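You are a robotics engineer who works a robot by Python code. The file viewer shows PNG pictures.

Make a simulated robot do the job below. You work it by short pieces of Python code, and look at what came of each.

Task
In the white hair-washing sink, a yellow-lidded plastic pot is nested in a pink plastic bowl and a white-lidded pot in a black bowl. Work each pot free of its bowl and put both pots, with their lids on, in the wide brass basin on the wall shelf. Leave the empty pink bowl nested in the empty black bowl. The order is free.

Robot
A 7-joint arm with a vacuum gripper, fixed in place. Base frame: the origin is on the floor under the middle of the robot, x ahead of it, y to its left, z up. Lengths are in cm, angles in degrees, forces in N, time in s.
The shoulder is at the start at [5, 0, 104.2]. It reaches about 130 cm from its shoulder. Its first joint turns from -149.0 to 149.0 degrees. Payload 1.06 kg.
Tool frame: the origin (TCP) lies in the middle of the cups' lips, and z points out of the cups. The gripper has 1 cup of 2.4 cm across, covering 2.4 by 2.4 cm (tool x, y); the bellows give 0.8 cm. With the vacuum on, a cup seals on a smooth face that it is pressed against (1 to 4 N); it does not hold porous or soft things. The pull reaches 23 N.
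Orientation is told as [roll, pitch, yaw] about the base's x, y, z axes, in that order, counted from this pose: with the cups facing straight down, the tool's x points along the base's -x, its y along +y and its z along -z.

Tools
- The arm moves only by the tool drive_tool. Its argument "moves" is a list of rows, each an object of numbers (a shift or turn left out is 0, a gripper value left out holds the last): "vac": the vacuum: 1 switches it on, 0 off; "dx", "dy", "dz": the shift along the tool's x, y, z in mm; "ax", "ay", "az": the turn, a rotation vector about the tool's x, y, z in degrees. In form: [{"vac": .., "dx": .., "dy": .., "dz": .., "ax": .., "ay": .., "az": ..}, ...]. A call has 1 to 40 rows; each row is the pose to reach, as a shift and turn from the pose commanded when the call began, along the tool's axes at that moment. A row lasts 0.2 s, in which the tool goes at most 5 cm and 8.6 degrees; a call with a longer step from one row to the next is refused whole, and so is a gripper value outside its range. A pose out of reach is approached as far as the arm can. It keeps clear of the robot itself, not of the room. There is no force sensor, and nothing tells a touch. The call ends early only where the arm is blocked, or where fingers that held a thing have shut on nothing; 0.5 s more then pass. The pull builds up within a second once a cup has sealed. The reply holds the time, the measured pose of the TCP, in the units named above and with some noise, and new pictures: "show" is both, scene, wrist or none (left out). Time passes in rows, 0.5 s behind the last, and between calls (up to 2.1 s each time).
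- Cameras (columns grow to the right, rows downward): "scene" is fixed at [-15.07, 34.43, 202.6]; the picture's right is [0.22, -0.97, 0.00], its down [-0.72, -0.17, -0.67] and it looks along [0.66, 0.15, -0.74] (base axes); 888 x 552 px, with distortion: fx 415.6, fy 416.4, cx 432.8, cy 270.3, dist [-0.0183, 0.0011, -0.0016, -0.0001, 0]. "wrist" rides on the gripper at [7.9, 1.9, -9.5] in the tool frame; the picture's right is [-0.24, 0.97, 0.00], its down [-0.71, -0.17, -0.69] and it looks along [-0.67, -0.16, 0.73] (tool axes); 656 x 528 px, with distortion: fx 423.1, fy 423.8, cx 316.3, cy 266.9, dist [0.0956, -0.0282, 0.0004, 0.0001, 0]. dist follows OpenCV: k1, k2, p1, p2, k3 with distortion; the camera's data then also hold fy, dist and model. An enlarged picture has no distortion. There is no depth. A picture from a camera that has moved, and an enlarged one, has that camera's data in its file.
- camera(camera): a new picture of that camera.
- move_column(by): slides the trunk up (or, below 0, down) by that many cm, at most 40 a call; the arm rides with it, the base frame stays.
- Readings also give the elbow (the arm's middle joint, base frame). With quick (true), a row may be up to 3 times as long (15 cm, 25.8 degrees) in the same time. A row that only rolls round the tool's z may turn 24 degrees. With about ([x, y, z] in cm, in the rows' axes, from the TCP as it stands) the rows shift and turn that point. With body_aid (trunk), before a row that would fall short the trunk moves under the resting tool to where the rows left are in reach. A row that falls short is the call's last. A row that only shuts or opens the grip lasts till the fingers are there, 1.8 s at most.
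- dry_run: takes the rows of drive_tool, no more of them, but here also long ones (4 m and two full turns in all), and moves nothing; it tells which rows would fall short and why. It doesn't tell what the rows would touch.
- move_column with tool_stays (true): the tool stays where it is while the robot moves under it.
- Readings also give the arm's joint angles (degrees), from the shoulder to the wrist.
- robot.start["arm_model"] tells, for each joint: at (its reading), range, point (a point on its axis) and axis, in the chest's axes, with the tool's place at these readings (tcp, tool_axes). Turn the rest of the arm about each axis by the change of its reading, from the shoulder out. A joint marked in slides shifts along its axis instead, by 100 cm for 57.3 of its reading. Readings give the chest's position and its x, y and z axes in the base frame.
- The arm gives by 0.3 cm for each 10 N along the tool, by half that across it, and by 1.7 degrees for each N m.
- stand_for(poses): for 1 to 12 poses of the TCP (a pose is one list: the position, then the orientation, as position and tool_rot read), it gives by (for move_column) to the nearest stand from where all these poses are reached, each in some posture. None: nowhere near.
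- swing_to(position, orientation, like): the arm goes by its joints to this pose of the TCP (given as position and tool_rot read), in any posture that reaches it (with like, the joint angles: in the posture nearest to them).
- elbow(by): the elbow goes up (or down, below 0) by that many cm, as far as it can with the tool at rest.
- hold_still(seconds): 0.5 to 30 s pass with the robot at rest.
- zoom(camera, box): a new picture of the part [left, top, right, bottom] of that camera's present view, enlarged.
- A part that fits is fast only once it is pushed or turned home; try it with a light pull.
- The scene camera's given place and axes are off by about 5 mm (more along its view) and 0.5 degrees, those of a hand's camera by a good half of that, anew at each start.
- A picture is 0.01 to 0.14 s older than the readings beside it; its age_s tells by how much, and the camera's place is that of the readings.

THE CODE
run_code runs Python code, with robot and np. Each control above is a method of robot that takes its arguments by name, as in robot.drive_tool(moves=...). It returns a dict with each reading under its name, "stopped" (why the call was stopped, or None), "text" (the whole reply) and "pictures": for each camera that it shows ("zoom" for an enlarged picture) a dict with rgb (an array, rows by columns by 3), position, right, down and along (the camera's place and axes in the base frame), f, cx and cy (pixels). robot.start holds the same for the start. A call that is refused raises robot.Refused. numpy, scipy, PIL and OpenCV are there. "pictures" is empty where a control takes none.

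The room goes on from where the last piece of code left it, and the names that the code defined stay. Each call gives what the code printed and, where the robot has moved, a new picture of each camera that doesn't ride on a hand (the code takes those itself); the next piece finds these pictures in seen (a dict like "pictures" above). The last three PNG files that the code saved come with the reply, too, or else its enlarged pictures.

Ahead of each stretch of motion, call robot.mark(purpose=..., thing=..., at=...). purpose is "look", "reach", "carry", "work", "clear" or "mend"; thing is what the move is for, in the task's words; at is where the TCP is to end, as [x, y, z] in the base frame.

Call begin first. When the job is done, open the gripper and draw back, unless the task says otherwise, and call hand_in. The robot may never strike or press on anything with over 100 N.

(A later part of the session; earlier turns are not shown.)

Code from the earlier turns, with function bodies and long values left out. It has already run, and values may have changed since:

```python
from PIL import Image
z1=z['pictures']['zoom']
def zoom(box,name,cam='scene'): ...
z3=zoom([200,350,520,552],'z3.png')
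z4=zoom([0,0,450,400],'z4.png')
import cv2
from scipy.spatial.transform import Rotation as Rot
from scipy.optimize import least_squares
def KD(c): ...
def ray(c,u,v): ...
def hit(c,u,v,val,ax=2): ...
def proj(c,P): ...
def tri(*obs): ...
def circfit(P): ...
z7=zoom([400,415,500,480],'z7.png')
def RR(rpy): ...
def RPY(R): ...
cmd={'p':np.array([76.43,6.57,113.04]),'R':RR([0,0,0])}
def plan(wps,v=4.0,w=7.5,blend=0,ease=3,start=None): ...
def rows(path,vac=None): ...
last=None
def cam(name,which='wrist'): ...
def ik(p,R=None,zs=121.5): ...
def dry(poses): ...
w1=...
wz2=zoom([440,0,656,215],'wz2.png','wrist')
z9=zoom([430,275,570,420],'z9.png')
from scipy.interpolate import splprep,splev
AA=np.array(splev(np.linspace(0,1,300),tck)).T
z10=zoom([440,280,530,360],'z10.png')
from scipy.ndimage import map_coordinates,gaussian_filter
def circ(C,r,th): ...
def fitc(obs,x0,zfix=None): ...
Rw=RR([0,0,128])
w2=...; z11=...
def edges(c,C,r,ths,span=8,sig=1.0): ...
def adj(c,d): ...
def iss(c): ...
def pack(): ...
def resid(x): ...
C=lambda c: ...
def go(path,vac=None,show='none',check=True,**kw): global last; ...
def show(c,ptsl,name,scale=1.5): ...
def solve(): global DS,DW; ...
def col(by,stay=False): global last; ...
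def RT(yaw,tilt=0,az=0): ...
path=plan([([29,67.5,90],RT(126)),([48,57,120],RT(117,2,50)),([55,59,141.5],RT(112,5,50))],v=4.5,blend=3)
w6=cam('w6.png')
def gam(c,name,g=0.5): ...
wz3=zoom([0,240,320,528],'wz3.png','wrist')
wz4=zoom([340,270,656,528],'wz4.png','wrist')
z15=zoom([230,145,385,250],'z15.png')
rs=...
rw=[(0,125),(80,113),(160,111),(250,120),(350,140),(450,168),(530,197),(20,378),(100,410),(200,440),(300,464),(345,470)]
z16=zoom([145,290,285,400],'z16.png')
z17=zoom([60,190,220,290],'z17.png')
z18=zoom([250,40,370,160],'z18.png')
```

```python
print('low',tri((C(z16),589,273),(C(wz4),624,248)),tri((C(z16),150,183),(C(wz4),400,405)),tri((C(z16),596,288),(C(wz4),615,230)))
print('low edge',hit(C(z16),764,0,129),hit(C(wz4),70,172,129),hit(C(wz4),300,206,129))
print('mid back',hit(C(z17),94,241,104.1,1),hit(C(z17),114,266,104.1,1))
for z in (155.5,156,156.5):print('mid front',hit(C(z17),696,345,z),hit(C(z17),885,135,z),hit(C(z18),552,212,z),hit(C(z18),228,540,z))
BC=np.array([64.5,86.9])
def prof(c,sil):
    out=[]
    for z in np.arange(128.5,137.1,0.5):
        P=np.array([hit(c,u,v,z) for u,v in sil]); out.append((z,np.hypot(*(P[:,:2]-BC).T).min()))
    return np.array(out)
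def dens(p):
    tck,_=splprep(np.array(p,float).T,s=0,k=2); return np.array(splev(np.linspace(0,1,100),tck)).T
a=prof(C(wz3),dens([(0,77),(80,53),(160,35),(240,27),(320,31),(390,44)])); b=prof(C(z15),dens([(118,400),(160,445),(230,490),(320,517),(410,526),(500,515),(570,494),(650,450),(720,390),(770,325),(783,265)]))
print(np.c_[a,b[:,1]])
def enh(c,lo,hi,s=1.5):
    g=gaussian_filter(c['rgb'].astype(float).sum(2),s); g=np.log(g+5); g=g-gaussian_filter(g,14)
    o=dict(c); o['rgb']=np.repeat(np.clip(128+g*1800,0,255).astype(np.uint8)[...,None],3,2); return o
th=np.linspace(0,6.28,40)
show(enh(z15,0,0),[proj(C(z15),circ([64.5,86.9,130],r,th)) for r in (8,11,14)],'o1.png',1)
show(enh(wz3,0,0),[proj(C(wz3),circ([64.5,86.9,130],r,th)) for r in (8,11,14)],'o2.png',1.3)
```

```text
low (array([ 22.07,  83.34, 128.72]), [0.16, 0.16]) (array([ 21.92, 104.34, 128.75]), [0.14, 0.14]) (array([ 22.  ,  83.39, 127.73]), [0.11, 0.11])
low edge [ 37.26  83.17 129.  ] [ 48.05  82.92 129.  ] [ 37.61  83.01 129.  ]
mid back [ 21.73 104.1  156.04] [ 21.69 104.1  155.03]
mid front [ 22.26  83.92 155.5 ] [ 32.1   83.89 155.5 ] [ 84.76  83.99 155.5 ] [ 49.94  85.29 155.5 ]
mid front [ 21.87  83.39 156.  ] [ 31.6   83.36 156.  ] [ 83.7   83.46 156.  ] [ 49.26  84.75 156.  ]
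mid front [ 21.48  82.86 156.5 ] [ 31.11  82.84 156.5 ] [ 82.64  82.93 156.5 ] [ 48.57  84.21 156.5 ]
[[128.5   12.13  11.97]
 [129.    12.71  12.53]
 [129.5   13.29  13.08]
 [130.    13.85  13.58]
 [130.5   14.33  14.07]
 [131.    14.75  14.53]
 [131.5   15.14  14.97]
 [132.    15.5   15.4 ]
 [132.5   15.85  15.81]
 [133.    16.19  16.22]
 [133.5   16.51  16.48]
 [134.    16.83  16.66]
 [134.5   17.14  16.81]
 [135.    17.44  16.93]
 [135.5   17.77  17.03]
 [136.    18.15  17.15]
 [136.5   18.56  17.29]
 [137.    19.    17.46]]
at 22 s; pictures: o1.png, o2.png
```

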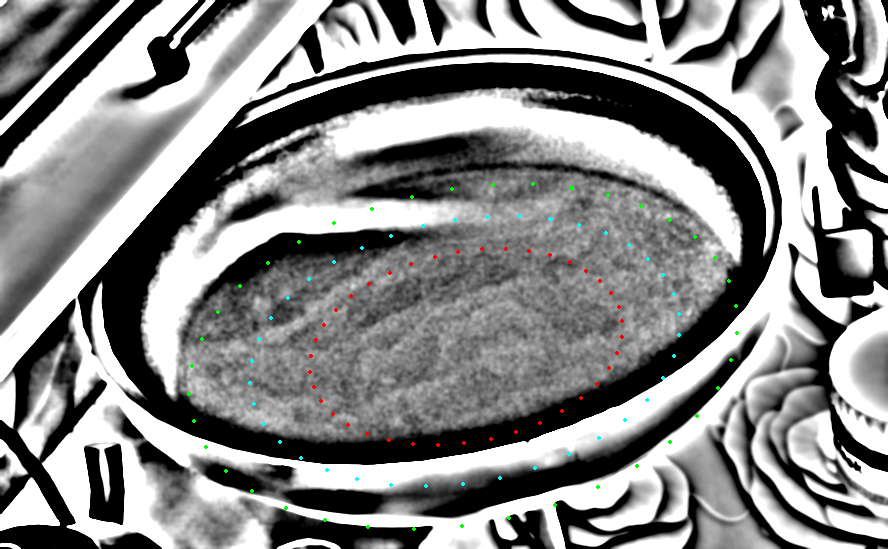

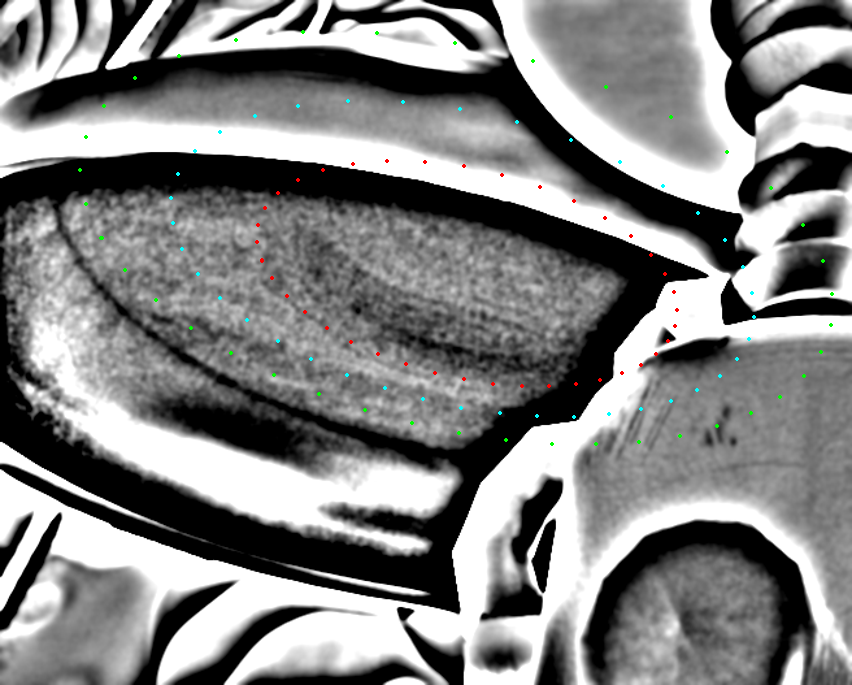

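```python
def frames(p,R,zs):
    W=np.array(p)-19.3*R[:,2]; a=W-[5,0,zs]; a/=np.linalg.norm(a); n=np.cross(a,R[:,2]); n/=np.linalg.norm(n); return W,a,n
def ring(Cc,ax,r,k=36):
    u=np.cross(ax,[0.1,0.2,1.]);u/=np.linalg.norm(u);v=np.cross(ax,u);t=np.linspace(0,6.283,k)[:,None];return Cc+r*(np.cos(t)*u+np.sin(t)*v)
def model(p,R,zs):
    W,a,n=frames(p,R,zs)
    return [ring(W+2.8*n,n,3.0),ring(W-2.8*n,n,3.0),ring(W+3.7*n,n,1.5),ring(W-10*a,a,4.2),ring(W-4.5*a,a,3.8),ring(W+7.5*R[:,2],R[:,2],3.6)]
z19=zoom([360,110,470,250],'z19.png')
show(z19,[proj(C(z19),m) for m in model(last['position'],RR(last['tool_rot']),121.2)],'o1.png',1.4)
show(z11,[proj(C(z11),m) for m in model([26.42,68.56,77.08],Rw,121.3)],'o2.png',1.4)
show(z10,[proj(C(z10),m) for m in model([46.95,40.05,106],Rw,121.3)],'o3.png',1.4)
```

```text
at 22 s; pictures: o1.png, o2.png, o3.png
```

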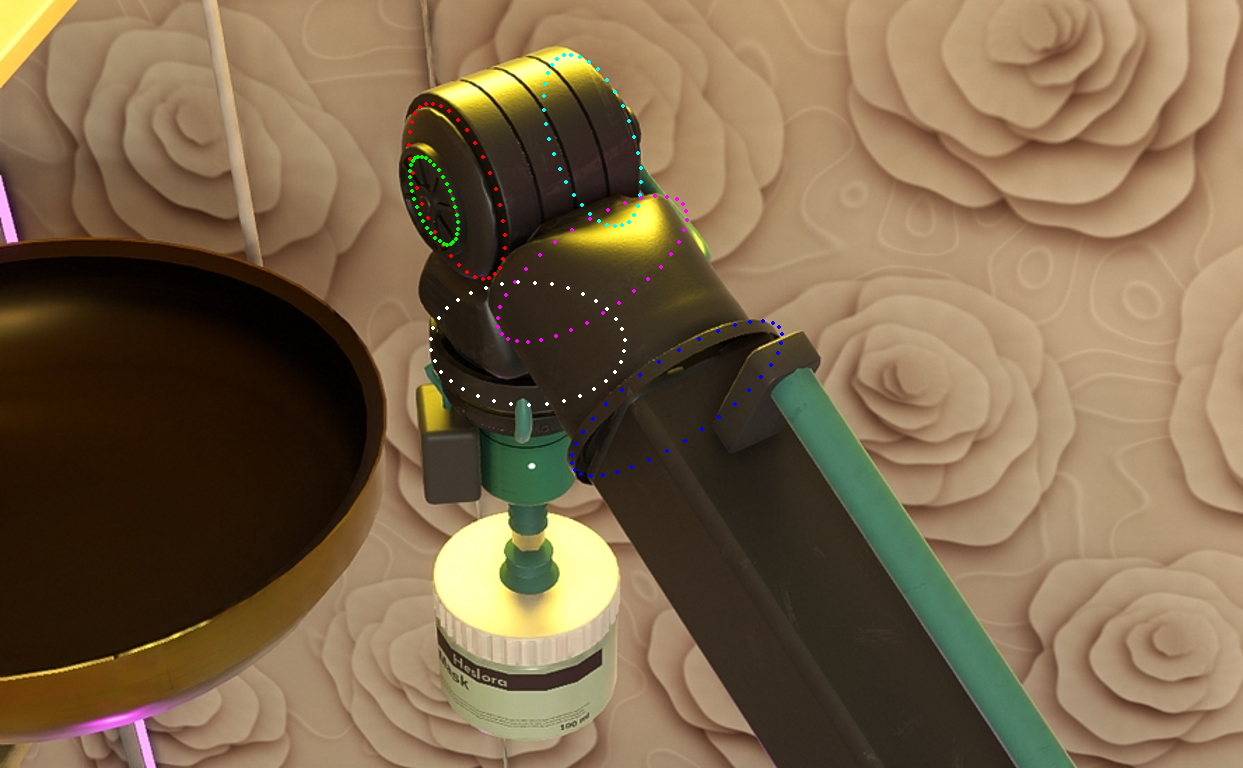

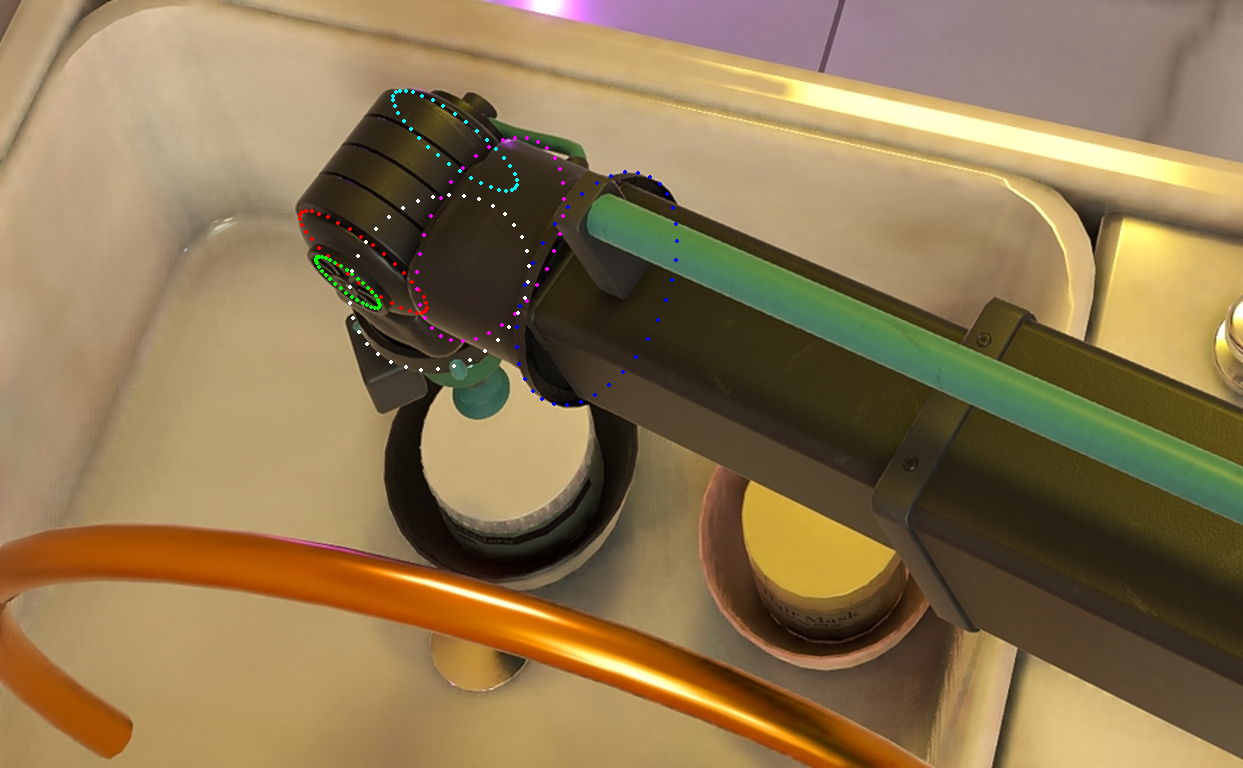

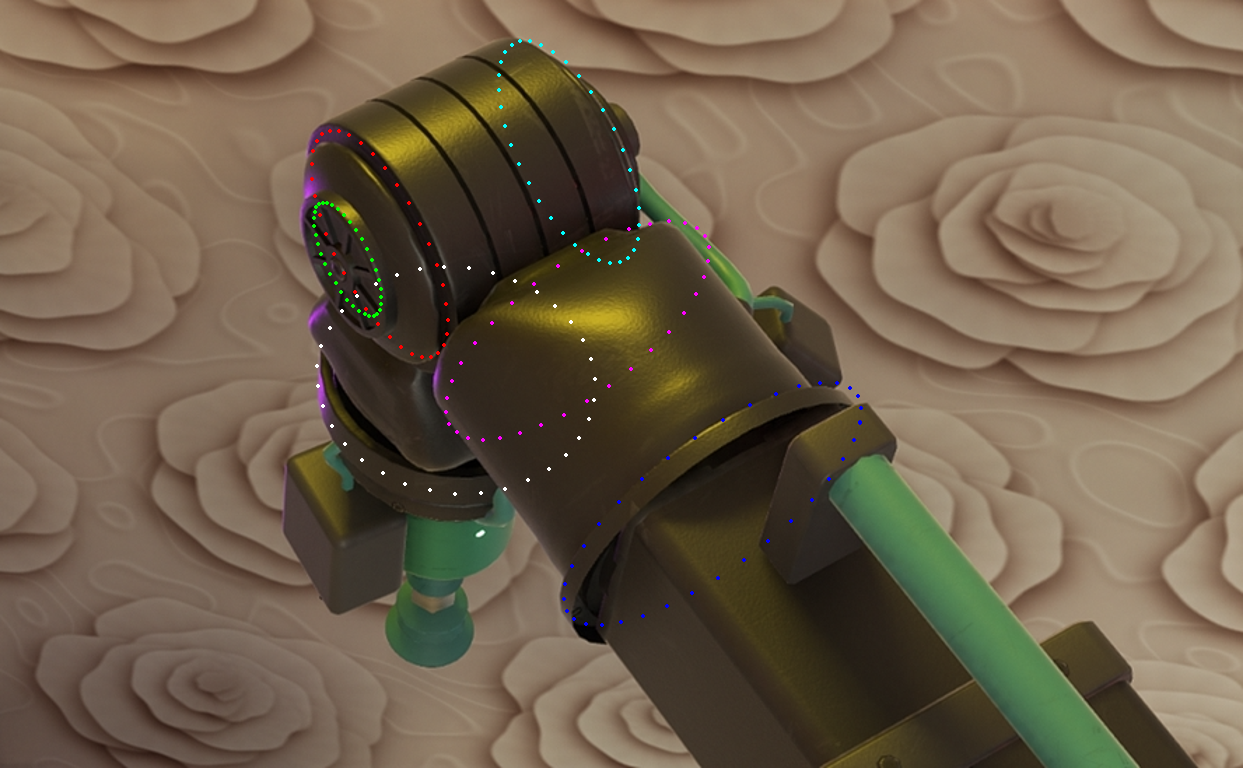

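```python
ring_s=[(370,190),(440,173),(520,166),(590,174),(650,196),(700,230)]
ring_w=np.array([(57,212),(75,260),(120,312),(180,357),(250,394),(330,423),(400,443)])/1.3
print(fitc([(C(z15),ring_s),(C(wz3),ring_w)],[64.5,86.9,131,14]))
for z in (130,130.5,131,131.5,132):
    print(z,[np.hypot(*(hit(C(z15),u,v,z)[:2]-BC)).round(1) for u,v in ring_s],[np.hypot(*(hit(C(wz3),u,v,z)[:2]-BC)).round(1) for u,v in ring_w])
p=np.array(last['position']);R=RR(last['tool_rot'])
show(z19,[proj(C(z19),ring(p+h*R[:,2],R[:,2],r)) for h,r in ((0,3.84),(6.5,3.6),(7.2,3.6))],'o1.png',1.6)
show(w6,[proj(C(w6),ring(p+h*R[:,2],R[:,2],r)) for h,r in ((0,3.84),(6.5,3.6),(7.2,3.6))],'o2.png',1.4)
Rb=RT(114,5,75)
path=plan([([58,63.5,146.3],RT(113,6,52)),([67.3,77.3,146.2],RT(114,5,65)),([68.8,79.1,142],Rb),([68.8,79.1,139],Rb)],v=3.2,blend=0.8)
for q,Rq in path: print(q,'wrist',q-19.3*Rq[:,2],'d',np.hypot(*((q+7*Rq[:,2])[:2]-BC)).round(1),ik(q,Rq,121.2)['L'],ik(q,Rq,121.2)['j6'])
print(dry(path))
```

```text
(array([ 65.43,  87.06, 131.15,  13.26]), 0.103)
130 [np.float64(15.8), np.float64(15.8), np.float64(15.8), np.float64(15.5), np.float64(15.0), np.float64(14.6)] [np.float64(15.2), np.float64(15.8), np.float64(16.3), np.float64(16.7), np.float64(16.9), np.float64(16.7), np.float64(16.7)]
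130.5 [np.float64(15.0), np.float64(15.0), np.float64(15.0), np.float64(14.9), np.float64(14.5), np.float64(14.3)] [np.float64(14.7), np.float64(15.1), np.float64(15.4), np.float64(15.6), np.float64(15.7), np.float64(15.4), np.float64(15.4)]
131 [np.float64(14.3), np.float64(14.2), np.float64(14.3), np.float64(14.2), np.float64(14.0), np.float64(14.0)] [np.float64(14.3), np.float64(14.5), np.float64(14.5), np.float64(14.6), np.float64(14.5), np.float64(14.1), np.float64(14.1)]
131.5 [np.float64(13.5), np.float64(13.5), np.float64(13.6), np.float64(13.6), np.float64(13.5), np.float64(13.7)] [np.float64(14.0), np.float64(13.9), np.float64(13.7), np.float64(13.5), np.float64(13.3), np.float64(12.8), np.float64(12.8)]
132 [np.float64(12.8), np.float64(12.7), np.float64(12.9), np.float64(13.0), np.float64(13.1), np.float64(13.5)] [np.float64(13.7), np.float64(13.4), np.float64(13.0), np.float64(12.6), np.float64(12.1), np.float64(11.6), np.float64(11.4)]
[ 55.44  59.66 142.2 ] wrist [ 54.33  58.32 161.42] d 28.1 86.3 112.6
[ 56.31  60.97 143.6 ] wrist [ 55.16  59.55 162.82] d 26.6 88.3 112.7
[ 57.67  63.01 145.5 ] wrist [ 56.47  61.47 164.7 ] d 24.2 91.2 112.7
[ 59.27  65.39 146.27] wrist [ 58.1   63.81 165.47] d 21.5 94.1 112.2
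[ 61.04  68.01 146.27] wrist [ 59.97  66.44 165.47] d 18.6 96.9 111.6
[ 62.81  70.64 146.25] wrist [ 61.84  69.08 165.46] d 15.8 99.8 110.9
[ 64.58  73.27 146.23] wrist [ 63.72  71.72 165.45] d 13.1 102.7 110.3
[ 66.33  75.85 146.12] wrist [ 65.57  74.31 165.35] d 10.7 105.5 109.8
[ 67.72  77.79 144.79] wrist [ 67.1   76.23 164.02] d 9.2 107.2 108.8
[ 68.56  78.81 142.07] wrist [ 68.08  77.2  161.3 ] d 8.6 107.5 107.3
[ 68.8   79.1  140.06] wrist [ 68.36  77.48 159.28] d 8.5 107.1 106.3
[ 68.8  79.1 139. ] wrist [ 68.36  77.48 158.23] d 8.5 106.7 105.7
every row is in reach
at 22 s; pictures: scene, o1.png, o2.png
```

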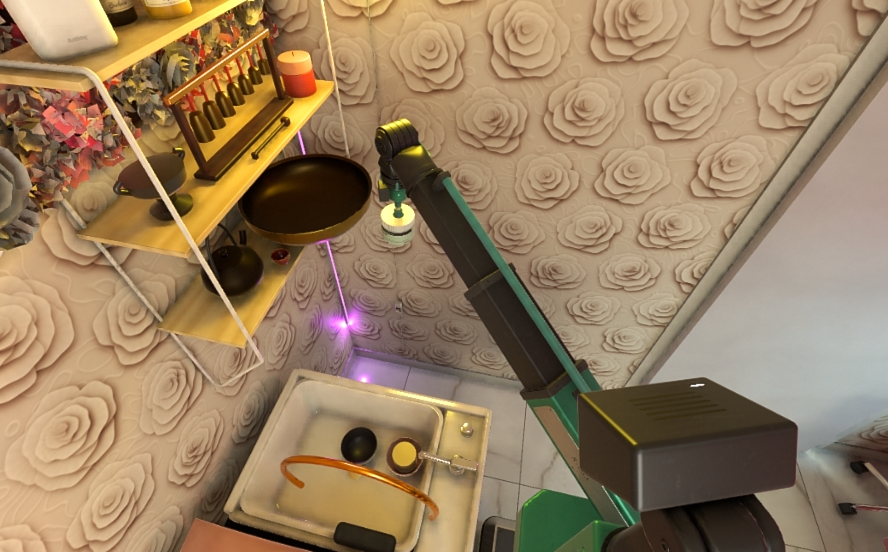

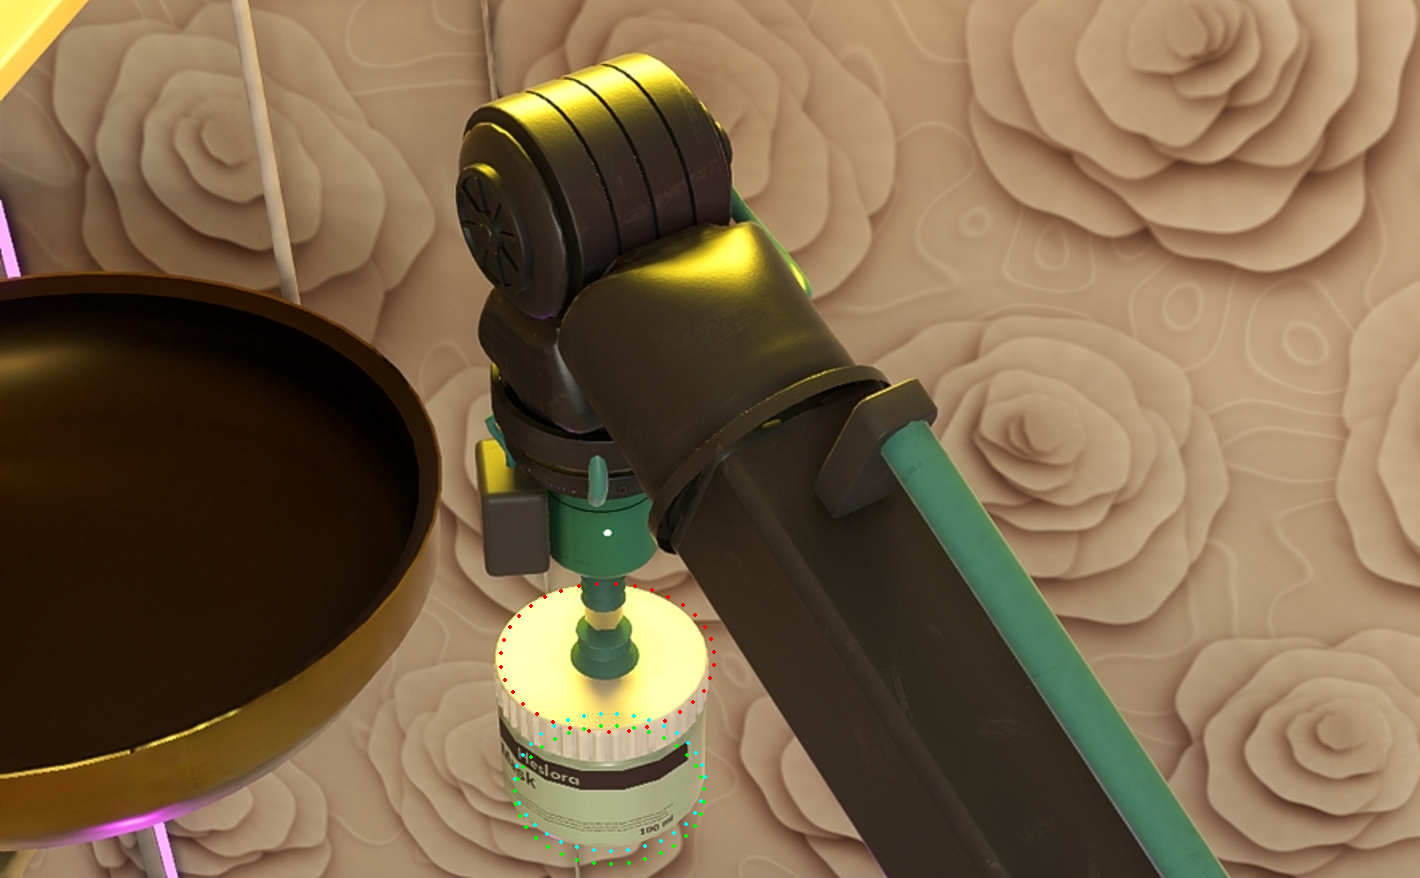

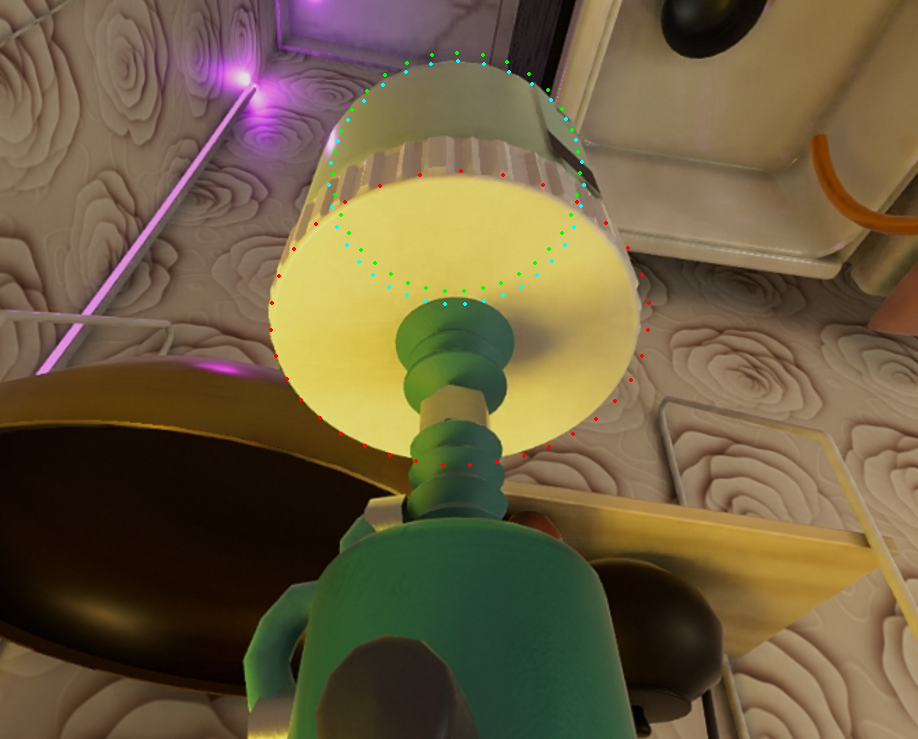

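```python
robot.mark(purpose='carry',thing='white-lidded pot',at=[68.8,79.2,137])
path=plan([([58,63.5,145.8],RT(113,6,52)),([67.3,77.3,145.8],RT(114,5,65)),([68.8,79.2,141.5],Rb),([68.8,79.2,138.0],Rb)],v=3.2,blend=0.8)
go(path,vac=1); w7=cam('w7.png'); z20=zoom([240,80,420,250],'z20.png'); gam(w7,'w7.png',0.6)
```

```text
time: 24.6
position: [68.95, 79.19, 137.97]
tool_rot: [-3.0, -3.8, 114.0]
joint angles: [-50.7, 109.8, 16.5, 17.0, 2.1, -105.4, -62.6]
elbow: [62.55, 70.44, 153.8]
joints allow a turn about the tool's z of: [230.0, -110.0]
trunk travel left (down, up): [-70.9, 0.1]
chest position: [0.02, 0.07, 121.2]
chest axes: [[1.0, 0.0, -0.0002], [0.0, 1.0, -0.0003], [0.0002, 0.0003, 1.0]]
cmd [ 68.8  79.2 138. ] [ -3.15  -3.88 114.11]
at 25 s; pictures: scene, z20.png, w7.png
```

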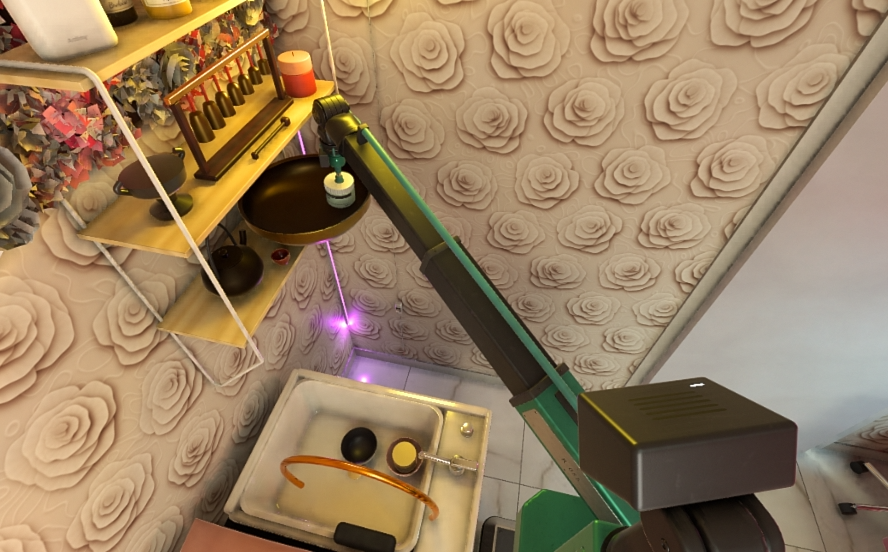

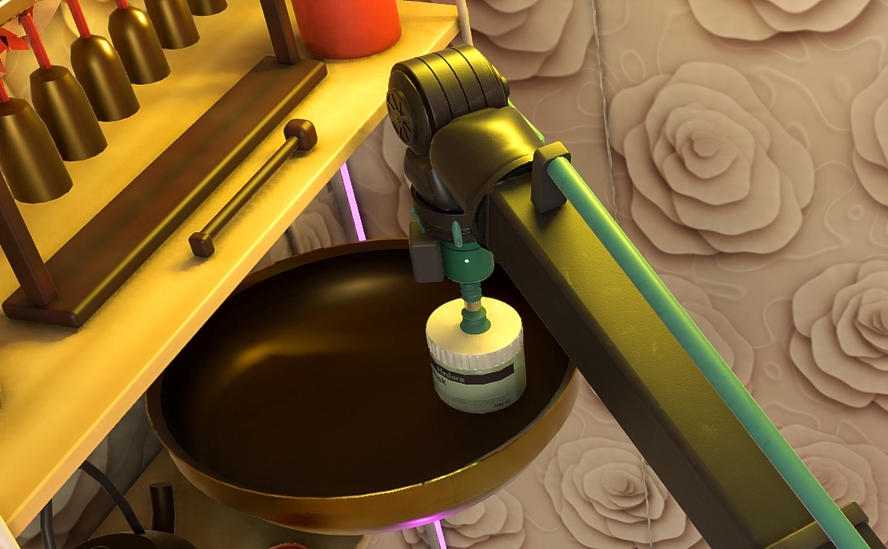

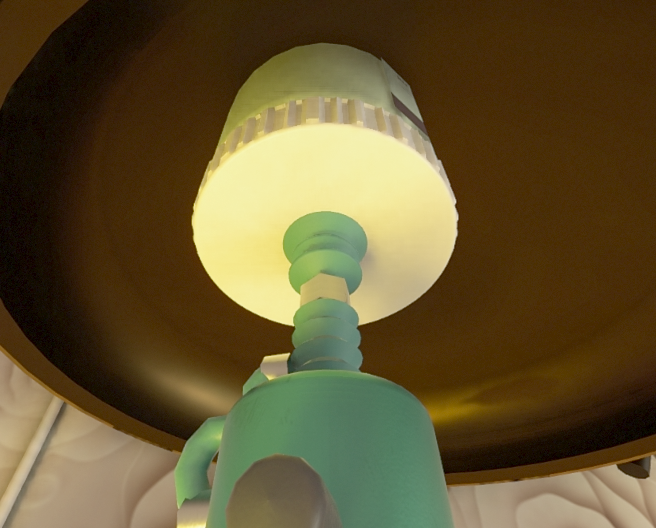

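```python
show(enh(w7,0,0),[proj(C(w7),circ([64.5,86.9,z],r,th)) for r,z in ((7,129.6),(13.8,131.3),(17.2,136.9))],'o2.png',1.3)
path=plan([([68.8,79.25,137.0],Rb)],v=0.6,ease=1)
go(path,vac=1); w8=cam('w8.png'); z21=zoom([240,80,420,250],'z21.png')
def shift(a,b,box):
    l,t,r,bt=box; A=cv2.cvtColor(a['rgb'],cv2.COLOR_RGB2GRAY).astype(np.float32);B=cv2.cvtColor(b['rgb'],cv2.COLOR_RGB2GRAY).astype(np.float32)
    m=25; l0,t0=max(l-m,0),max(t-m,0); res=cv2.matchTemplate(B[t0:bt+m,l0:r+m],A[t:bt,l:r],cv2.TM_CCOEFF_NORMED); y,x=np.unravel_index(res.argmax(),res.shape)
    try:
        dx=(res[y,x-1]-res[y,x+1])/(2*(res[y,x-1]-2*res[y,x]+res[y,x+1])); dy=(res[y-1,x]-res[y+1,x])/(2*(res[y-1,x]-2*res[y,x]+res[y+1,x]))
    except IndexError: dx=dy=0
    return np.array([x+dx+l0-l,y+dy+t0-t,res.max()])
print('pot bottom',shift(w7,w8,(270,30,380,80)),'lid',shift(w7,w8,(270,90,380,140)),'basin',shift(z20,z21,(140,380,330,535)))
```

```text
time: 25.6
position: [68.79, 79.23, 137.14]
tool_rot: [-3.1, -3.7, 114.1]
joint angles: [-50.7, 109.4, 16.5, 17.0, 2.0, -105.0, -62.7]
elbow: [62.31, 70.26, 153.25]
joints allow a turn about the tool's z of: [230.0, -110.0]
trunk travel left (down, up): [-70.9, 0.1]
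chest position: [-0.02, 0.05, 121.21]
chest axes: [[1.0, 0.0001, 0.0001], [-0.0001, 1.0, 0.0], [-0.0001, 0.0, 1.0]]
cmd [ 68.8   79.25 137.  ] [ -3.15  -3.88 114.11]
pot bottom [-1.13 -1.    0.99] lid [-0.07  0.24  0.99] basin [-0.01 -0.01  1.  ]
at 26 s; pictures: scene, o2.png, w8.png, z21.png
```

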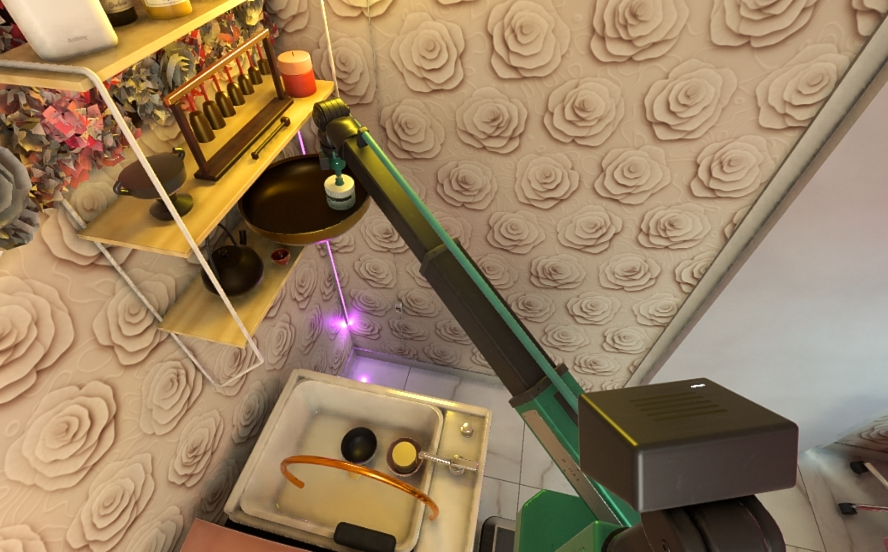

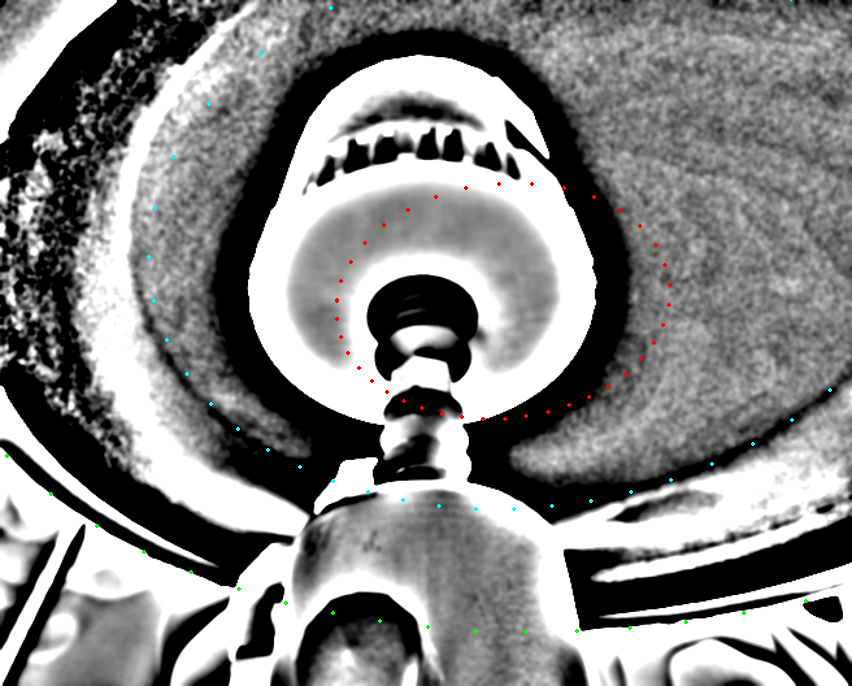

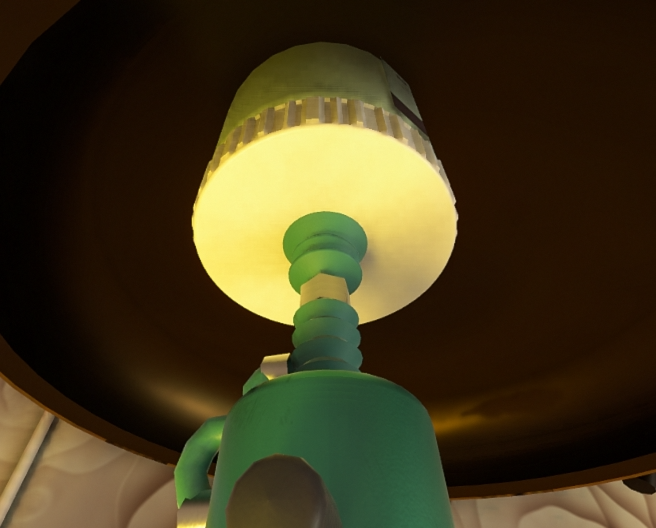

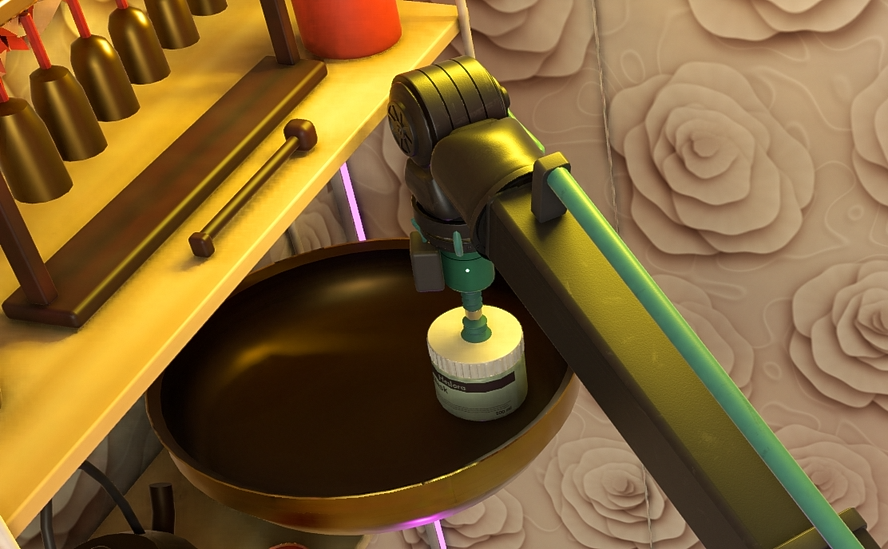

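```python
def avg(n=8):
    P=[];A=[]
    for i in range(n):
        r=robot.camera(camera='wrist')
        if 'position' in r: P.append(r['position']); A.append(r['chest axes'][2][:2])
        else:
            c=r['pictures']['wrist']; P.append(c['position']-cmd['R']@np.array([7.9,1.9,-9.5])); A.append([0,0])
    return np.mean(P,0),np.mean(P,0)-cmd['p'],np.mean(A,0)*1e4
print(avg())
print('lid in scene',shift(z20,z21,(430,325,525,400)),'expected',proj(C(z21),[68.8,79.25,135.])-proj(C(z21),[68.8,79.2,136.]))
```

```text
(array([ 68.92,  79.13, 137.14]), array([ 0.12, -0.12,  0.14]), array([0., 0.]))
lid in scene [1.   8.14 0.99] expected [[1.44 9.84]]
at 26 s; pictures: none, as the robot has not moved
```

```python
robot.mark(purpose='clear',thing='white-lidded pot',at=[58,62,140])
hold=[(cmd['p'].copy(),cmd['R'].copy())]*3
path=plan([([68.5,78.7,140.3],Rb),([58,62,140.3],RT(118,4,52))],v=3.5,blend=0.5,ease=3)
for q,_ in path: print(q)
go(hold+path,vac=0); w9=cam('w9.png'); z22=zoom([240,80,420,250],'z22.png'); z23=zoom([335,418,435,482],'z23.png'); gam(z23,'z23.png',0.55)
print('basin',shift(z20,z22,(140,380,330,535)))
```

```text
[ 68.7   79.07 138.08]
[ 68.31  78.41 139.81]
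[ 66.78  75.96 140.3 ]
[ 65.02  73.17 140.3 ]
[ 63.27  70.38 140.3 ]
[ 61.51  67.58 140.3 ]
[ 59.76  64.79 140.3 ]
[ 58.59  62.93 140.3 ]
[ 58.   62.  140.3]
time: 28.8
position: [58.19, 61.92, 140.31]
tool_rot: [-3.8, -1.6, 117.8]
joint angles: [-49.3, 115.6, 11.5, 12.0, 0.3, -111.5, -68.4]
elbow: [51.47, 53.98, 155.27]
joints allow a turn about the tool's z of: [30.0, -100.0]
trunk travel left (down, up): [-70.9, 0.1]
chest position: [-0.01, 0.05, 121.2]
chest axes: [[1.0, 0.0, 0.0], [0.0, 1.0, -0.0001], [0.0, 0.0001, 1.0]]
cmd [ 58.   62.  140.3] [ -3.66  -1.63 118.05]
basin [-0.01 -0.02  1.  ]
at 29 s; pictures: scene, w9.png, z22.png, z23.png
```

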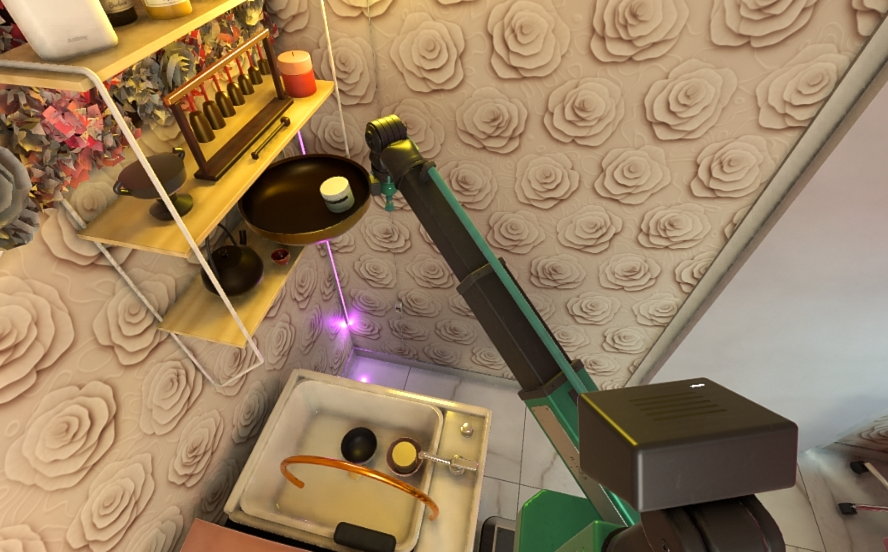

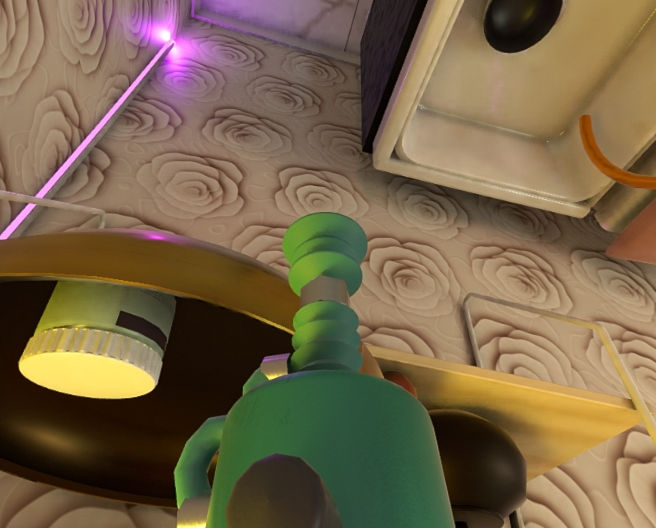

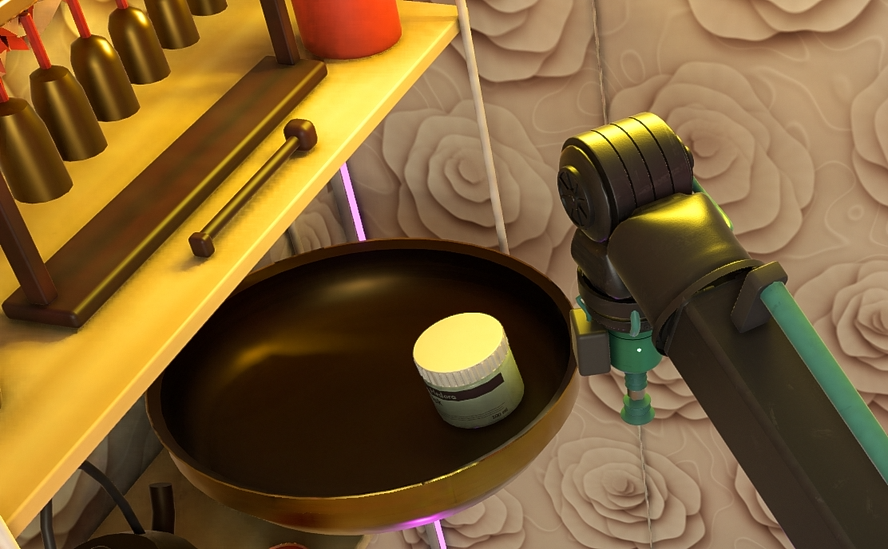

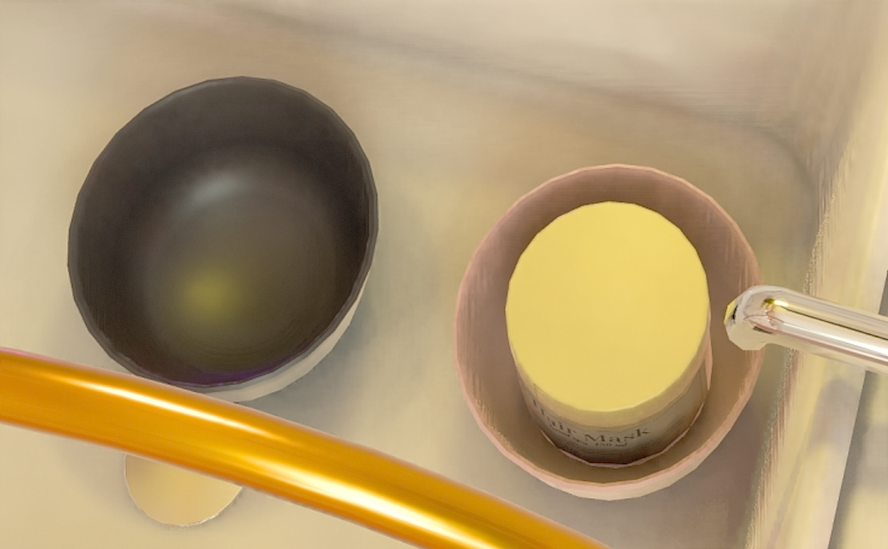

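```python
z24=zoom([290,160,380,220],'z24.png'); wz5=zoom([0,260,200,420],'wz5.png','wrist')
def lidcontour(c,seed,tol):
    img=cv2.GaussianBlur(c['rgb'],(3,3),0); m=np.zeros((img.shape[0]+2,img.shape[1]+2),np.uint8)
    cv2.floodFill(img.copy(),m,seed,0,tol,tol,4|cv2.FLOODFILL_MASK_ONLY|cv2.FLOODFILL_FIXED_RANGE|(255<<8))
    m=cv2.morphologyEx(m[1:-1,1:-1],cv2.MORPH_OPEN,cv2.getStructuringElement(cv2.MORPH_ELLIPSE,(21,21)))
    cs=max(cv2.findContours(m,cv2.RETR_EXTERNAL,cv2.CHAIN_APPROX_NONE)[0],key=len)[:,0].astype(float); return cs[::max(1,len(cs)//40)]
def fit3(obs,x0):
    def f(x):
        n=np.array([x[3],x[4],1]);n/=np.linalg.norm(n);o=[]
        for c,pp in obs:
            D=np.array([ray(c,u,v) for u,v in pp]); t=((x[:3]-c['position'])@n)/(D@n); P=c['position']+D*t[:,None]
            o.append(np.linalg.norm(P-x[:3],axis=1)-x[5])
        return np.concatenate(o)
    s=least_squares(f,x0,loss='soft_l1',f_scale=.1); return s.x,np.degrees(np.arctan(np.hypot(*s.x[3:5]))),np.std(s.fun)
a=lidcontour(z24,tuple(int(v) for v in proj(C(z24),[68.3,81,136.2])[0]),(25,25,40)); b=lidcontour(wz5,tuple(int(v) for v in proj(C(wz5),[68.3,81,136.2])[0]),(20,20,30))
print(fit3([(C(z24),a),(C(wz5),b)],[68.3,81,136.2,0,0.1,3.8]))
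show(z24,[a],'z24.png',1);show(wz5,[b],'wz5.png',1)
```

```text
(array([ 68.49,  80.81, 136.34,  -0.08,   0.13,   3.73]), np.float64(8.908369541233665), np.float64(0.050471470048945664))
at 29 s; pictures: z24.png, wz5.png
```

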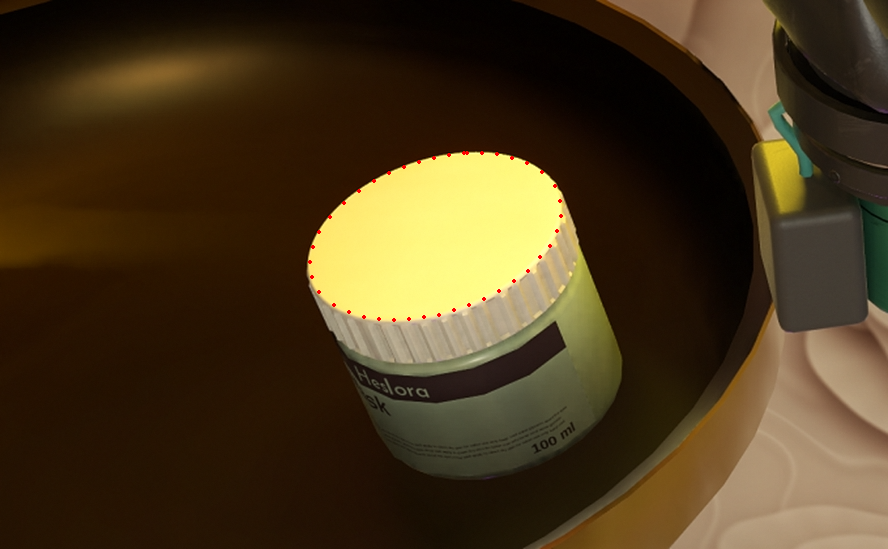

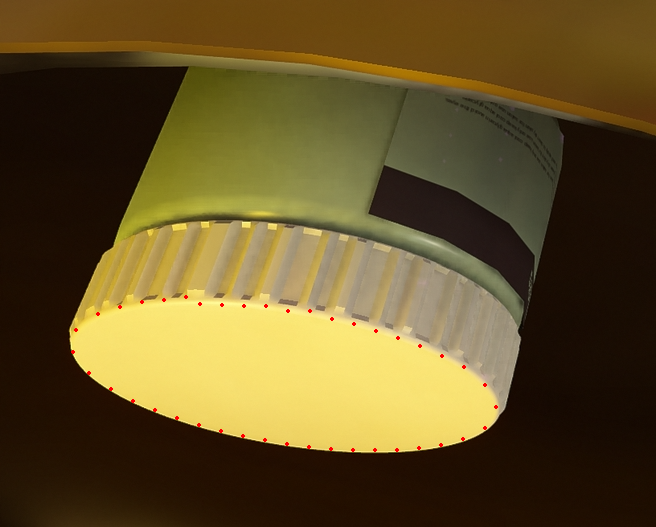

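```python
cz=C(z3)
print('outer corner',tri((cz,275,53),(C(w1),202,387)))
print('frame inner far',[hit(C(z1),u,v,79) for u,v in ((500,8),(880,95))])
print('basin inner rim far',[hit(C(z1),u,v,77.5) for u,v in ((400,8),(635,62))],[hit(C(w1),u,v,77.5) for u,v in ((345,155),(270,298))])
print('basin inner rim right',[hit(C(z1),u,v,77.5) for u,v in ((688,160),(625,430))],[hit(C(w1),u,v,77.5) for u,v in ((420,126),(640,222))])
print('floor far',[hit(C(z1),u,v,63.5) for u,v in ((100,105),(400,165),(580,205))],[hit(C(w2),u,v,63.5) for u,v in ((100,20),(88,230))])
print('floor right',[hit(C(z1),u,v,63.5) for u,v in ((628,280),(580,500))])
tap=np.array([[24.55,47.7,79.0],[24.55,47.6,80.3],[24.55,46.6,80.9],[24.55,39,79.6]])
def seg(P,k=30): return np.concatenate([np.linspace(P[i],P[i+1],k) for i in range(len(P)-1)])
show(wz2,[proj(C(wz2),seg(tap,6))],'o1.png',1.3); show(z7,[proj(C(z7),seg(tap,6))],'o2.png',1)
print('spout root',tri((C(z7),440,395),(C(wz2),448,305)))
arch=np.array([hit(cz,u,v,10.4,0) for u,v in AA]); print(tri((cz,290,368),(C(w1),424,362)),tri((cz,640,455),(C(w1),645,184)))
def clear(p,R,zs):
    W,a,n=frames(p,R,zs); p=np.array(p,float); L=np.linalg.norm(W-[5,0,zs])
    parts={'fore':np.concatenate([ring(W-s*a,a,3.85) for s in np.arange(4,10,.7)]+[ring(W-10*a,a,4.4)]),
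     'tube':np.concatenate([ring(W-s*a,a,4.3 if s<(L+10-33)/2-1 else (5.3 if s<L-34 else 6.2)) for s in np.arange(11,40,1.)]),
     'drum':np.concatenate([ring(W+s*n,n,3.2) for s in np.linspace(-3.6,3.6,7)]),
     'hand':np.concatenate([ring(W+s*R[:,2],R[:,2],3.9) for s in np.arange(3,11,1.)]),
     'cam':np.concatenate([ring(p+R@[7.9,1.9,-9.5+s],R[:,2],2.3) for s in np.arange(-3,2,1.)])}
    obs={'spout':(seg(tap),0.95),'lever':(seg(np.array([[24.55,37.2,81.],[24.55,31.,82.]])),1.4),'arch':(arch,1.1)}
    from scipy.spatial.distance import cdist
    return {o:min((round(float(cdist(P,Q).min()-r),1),k) for k,P in parts.items()) for o,(Q,r) in obs.items()}
for p,yaw,zs in (([27.1,53.6,69.6],172,110),([22,57,70],172,110),([27.1,53.6,63.3],172,104.5),([28.3,54.6,63.3],172,105),([22,57,63.3],172,104.5),([22.5,56.5,63.3],172,104),([30,56,63.3],150,104.5),([27.1,68.6,64],172,104.5)):
    print(p,ik(p,RT(yaw),zs)['el'],clear(p,RT(yaw),zs))
```

```text
outer corner (array([42.1 , 94.56, 79.3 ]), [0.02, 0.02])
frame inner far [array([41.29, 56.78, 79.  ]), array([41.04, 34.42, 79.  ])]
basin inner rim far [array([40.65, 62.8 , 77.5 ]), array([40.51, 48.54, 77.5 ])] [array([39.65, 50.3 , 77.5 ]), array([39.12, 72.78, 77.5 ])]
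basin inner rim right [array([35.58, 44.33, 77.5 ]), array([21.  , 44.49, 77.5 ])] [array([34.7 , 44.86, 77.5 ]), array([ 7.44, 44.51, 77.5 ])]
floor far [array([36.31, 82.6 , 63.5 ]), array([36.87, 62.86, 63.5 ]), array([36.96, 51.31, 63.5 ])] [array([37.01, 70.85, 63.5 ]), array([36.61, 84.5 , 63.5 ])]
floor right [array([33.23, 47.38, 63.5 ]), array([20.79, 47.22, 63.5 ])]
spout root (array([24.61, 39.05, 80.18]), [0.09, 0.09])
(array([10.27, 78.82, 75.05]), [0.15, 0.15]) (array([10.33, 41.01, 76.74]), [0.21, 0.21])
[27.1, 53.6, 69.6] -20.0 {'spout': (1.6, 'hand'), 'lever': (7.8, 'tube'), 'arch': (4.8, 'tube')}
[22, 57, 70] -19.2 {'spout': (4.8, 'cam'), 'lever': (10.2, 'tube'), 'arch': (0.7, 'tube')}
[27.1, 53.6, 63.3] -20.7 {'spout': (-0.5, 'fore'), 'lever': (2.5, 'tube'), 'arch': (4.0, 'tube')}
[28.3, 54.6, 63.3] -20.7 {'spout': (-0.1, 'fore'), 'lever': (2.7, 'tube'), 'arch': (4.5, 'tube')}
[22, 57, 63.3] -20.2 {'spout': (2.4, 'fore'), 'lever': (5.3, 'tube'), 'arch': (0.0, 'tube')}
[22.5, 56.5, 63.3] -19.9 {'spout': (1.9, 'fore'), 'lever': (4.7, 'tube'), 'arch': (0.4, 'tube')}
[30, 56, 63.3] -19.7 {'spout': (0.1, 'fore'), 'lever': (2.6, 'tube'), 'arch': (5.2, 'tube')}
[27.1, 68.6, 64] -16.4 {'spout': (4.2, 'tube'), 'lever': (6.3, 'tube'), 'arch': (1.1, 'tube')}
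at 29 s; pictures: o1.png, o2.png
```

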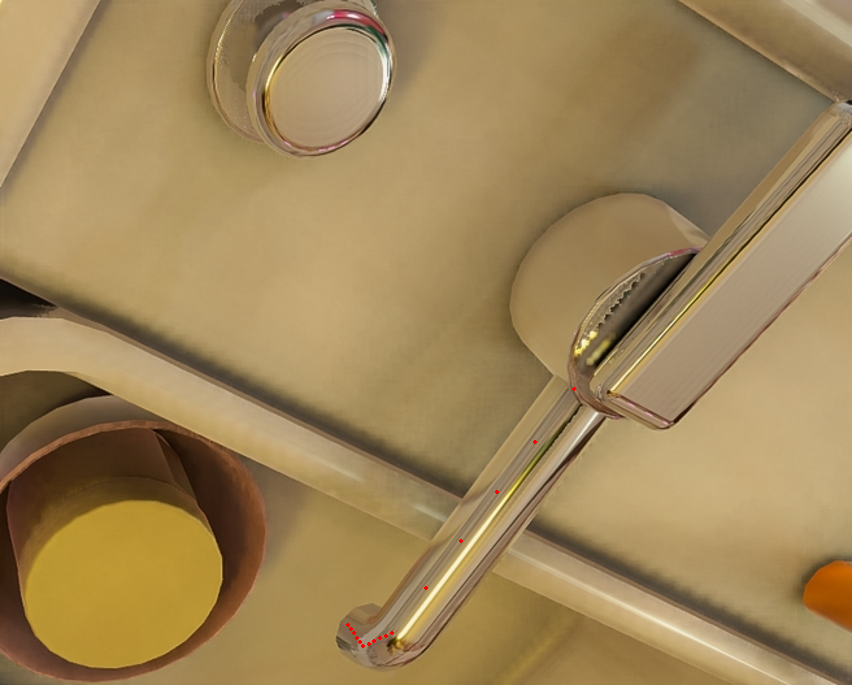

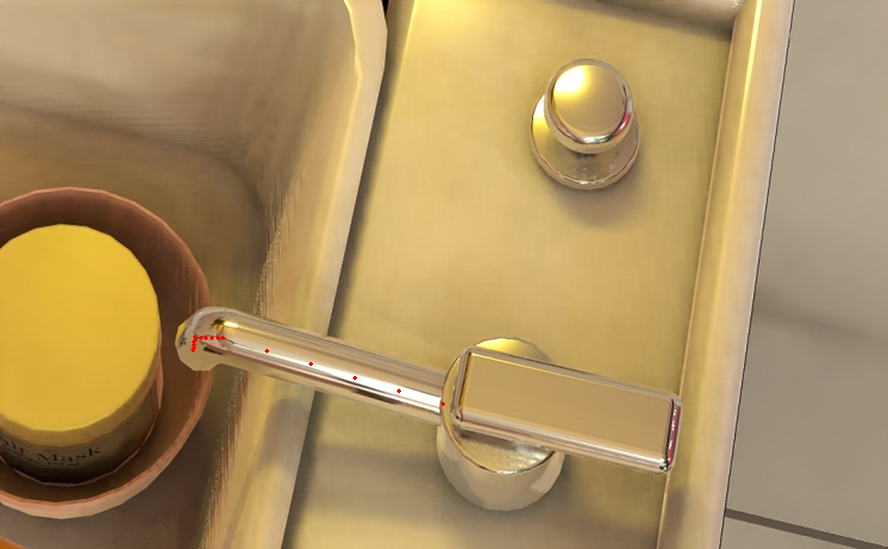

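```python
def rect(Cc,a,hw,hh,k=10):
    n=np.cross([0,0,1.],a);n/=np.linalg.norm(n);u=np.cross(a,n)
    cs=np.array([Cc+sx*hw*n+sy*hh*u for sx,sy in ((1,1),(1,-1),(-1,-1),(-1,1),(1,1))]); return seg(cs,k)
def armm(p,R,zs):
    W,a,n=frames(p,R,zs); L=np.linalg.norm(W-[5,0,zs]); S=np.array([5,0,zs]); e1=(L-48)/2-0.65
    return [rect(W-12*a,a,3.1,3.3),rect(S+(34+e1)*a,a,4.1,4.4),rect(S+32*a,a,4.9,5.2),rect(S+(28+e1)*a,a,3.8,4.1)]
show(z11,[proj(C(z11),m) for m in armm([26.42,68.56,77.08],Rw,121.3)],'o1.png',1.4)
show(z9,[proj(C(z9),m) for m in armm([46.95,40.05,106],Rw,121.3)],'o2.png',1.4)
z25=zoom([360,110,620,420],'z25.png')
show(z25,[proj(C(z25),m) for m in armm(last['position'],RR(last['tool_rot']),121.2)],'o3.png',1.6)
```

```text
at 29 s; pictures: o2.png, z25.png, o3.png
```

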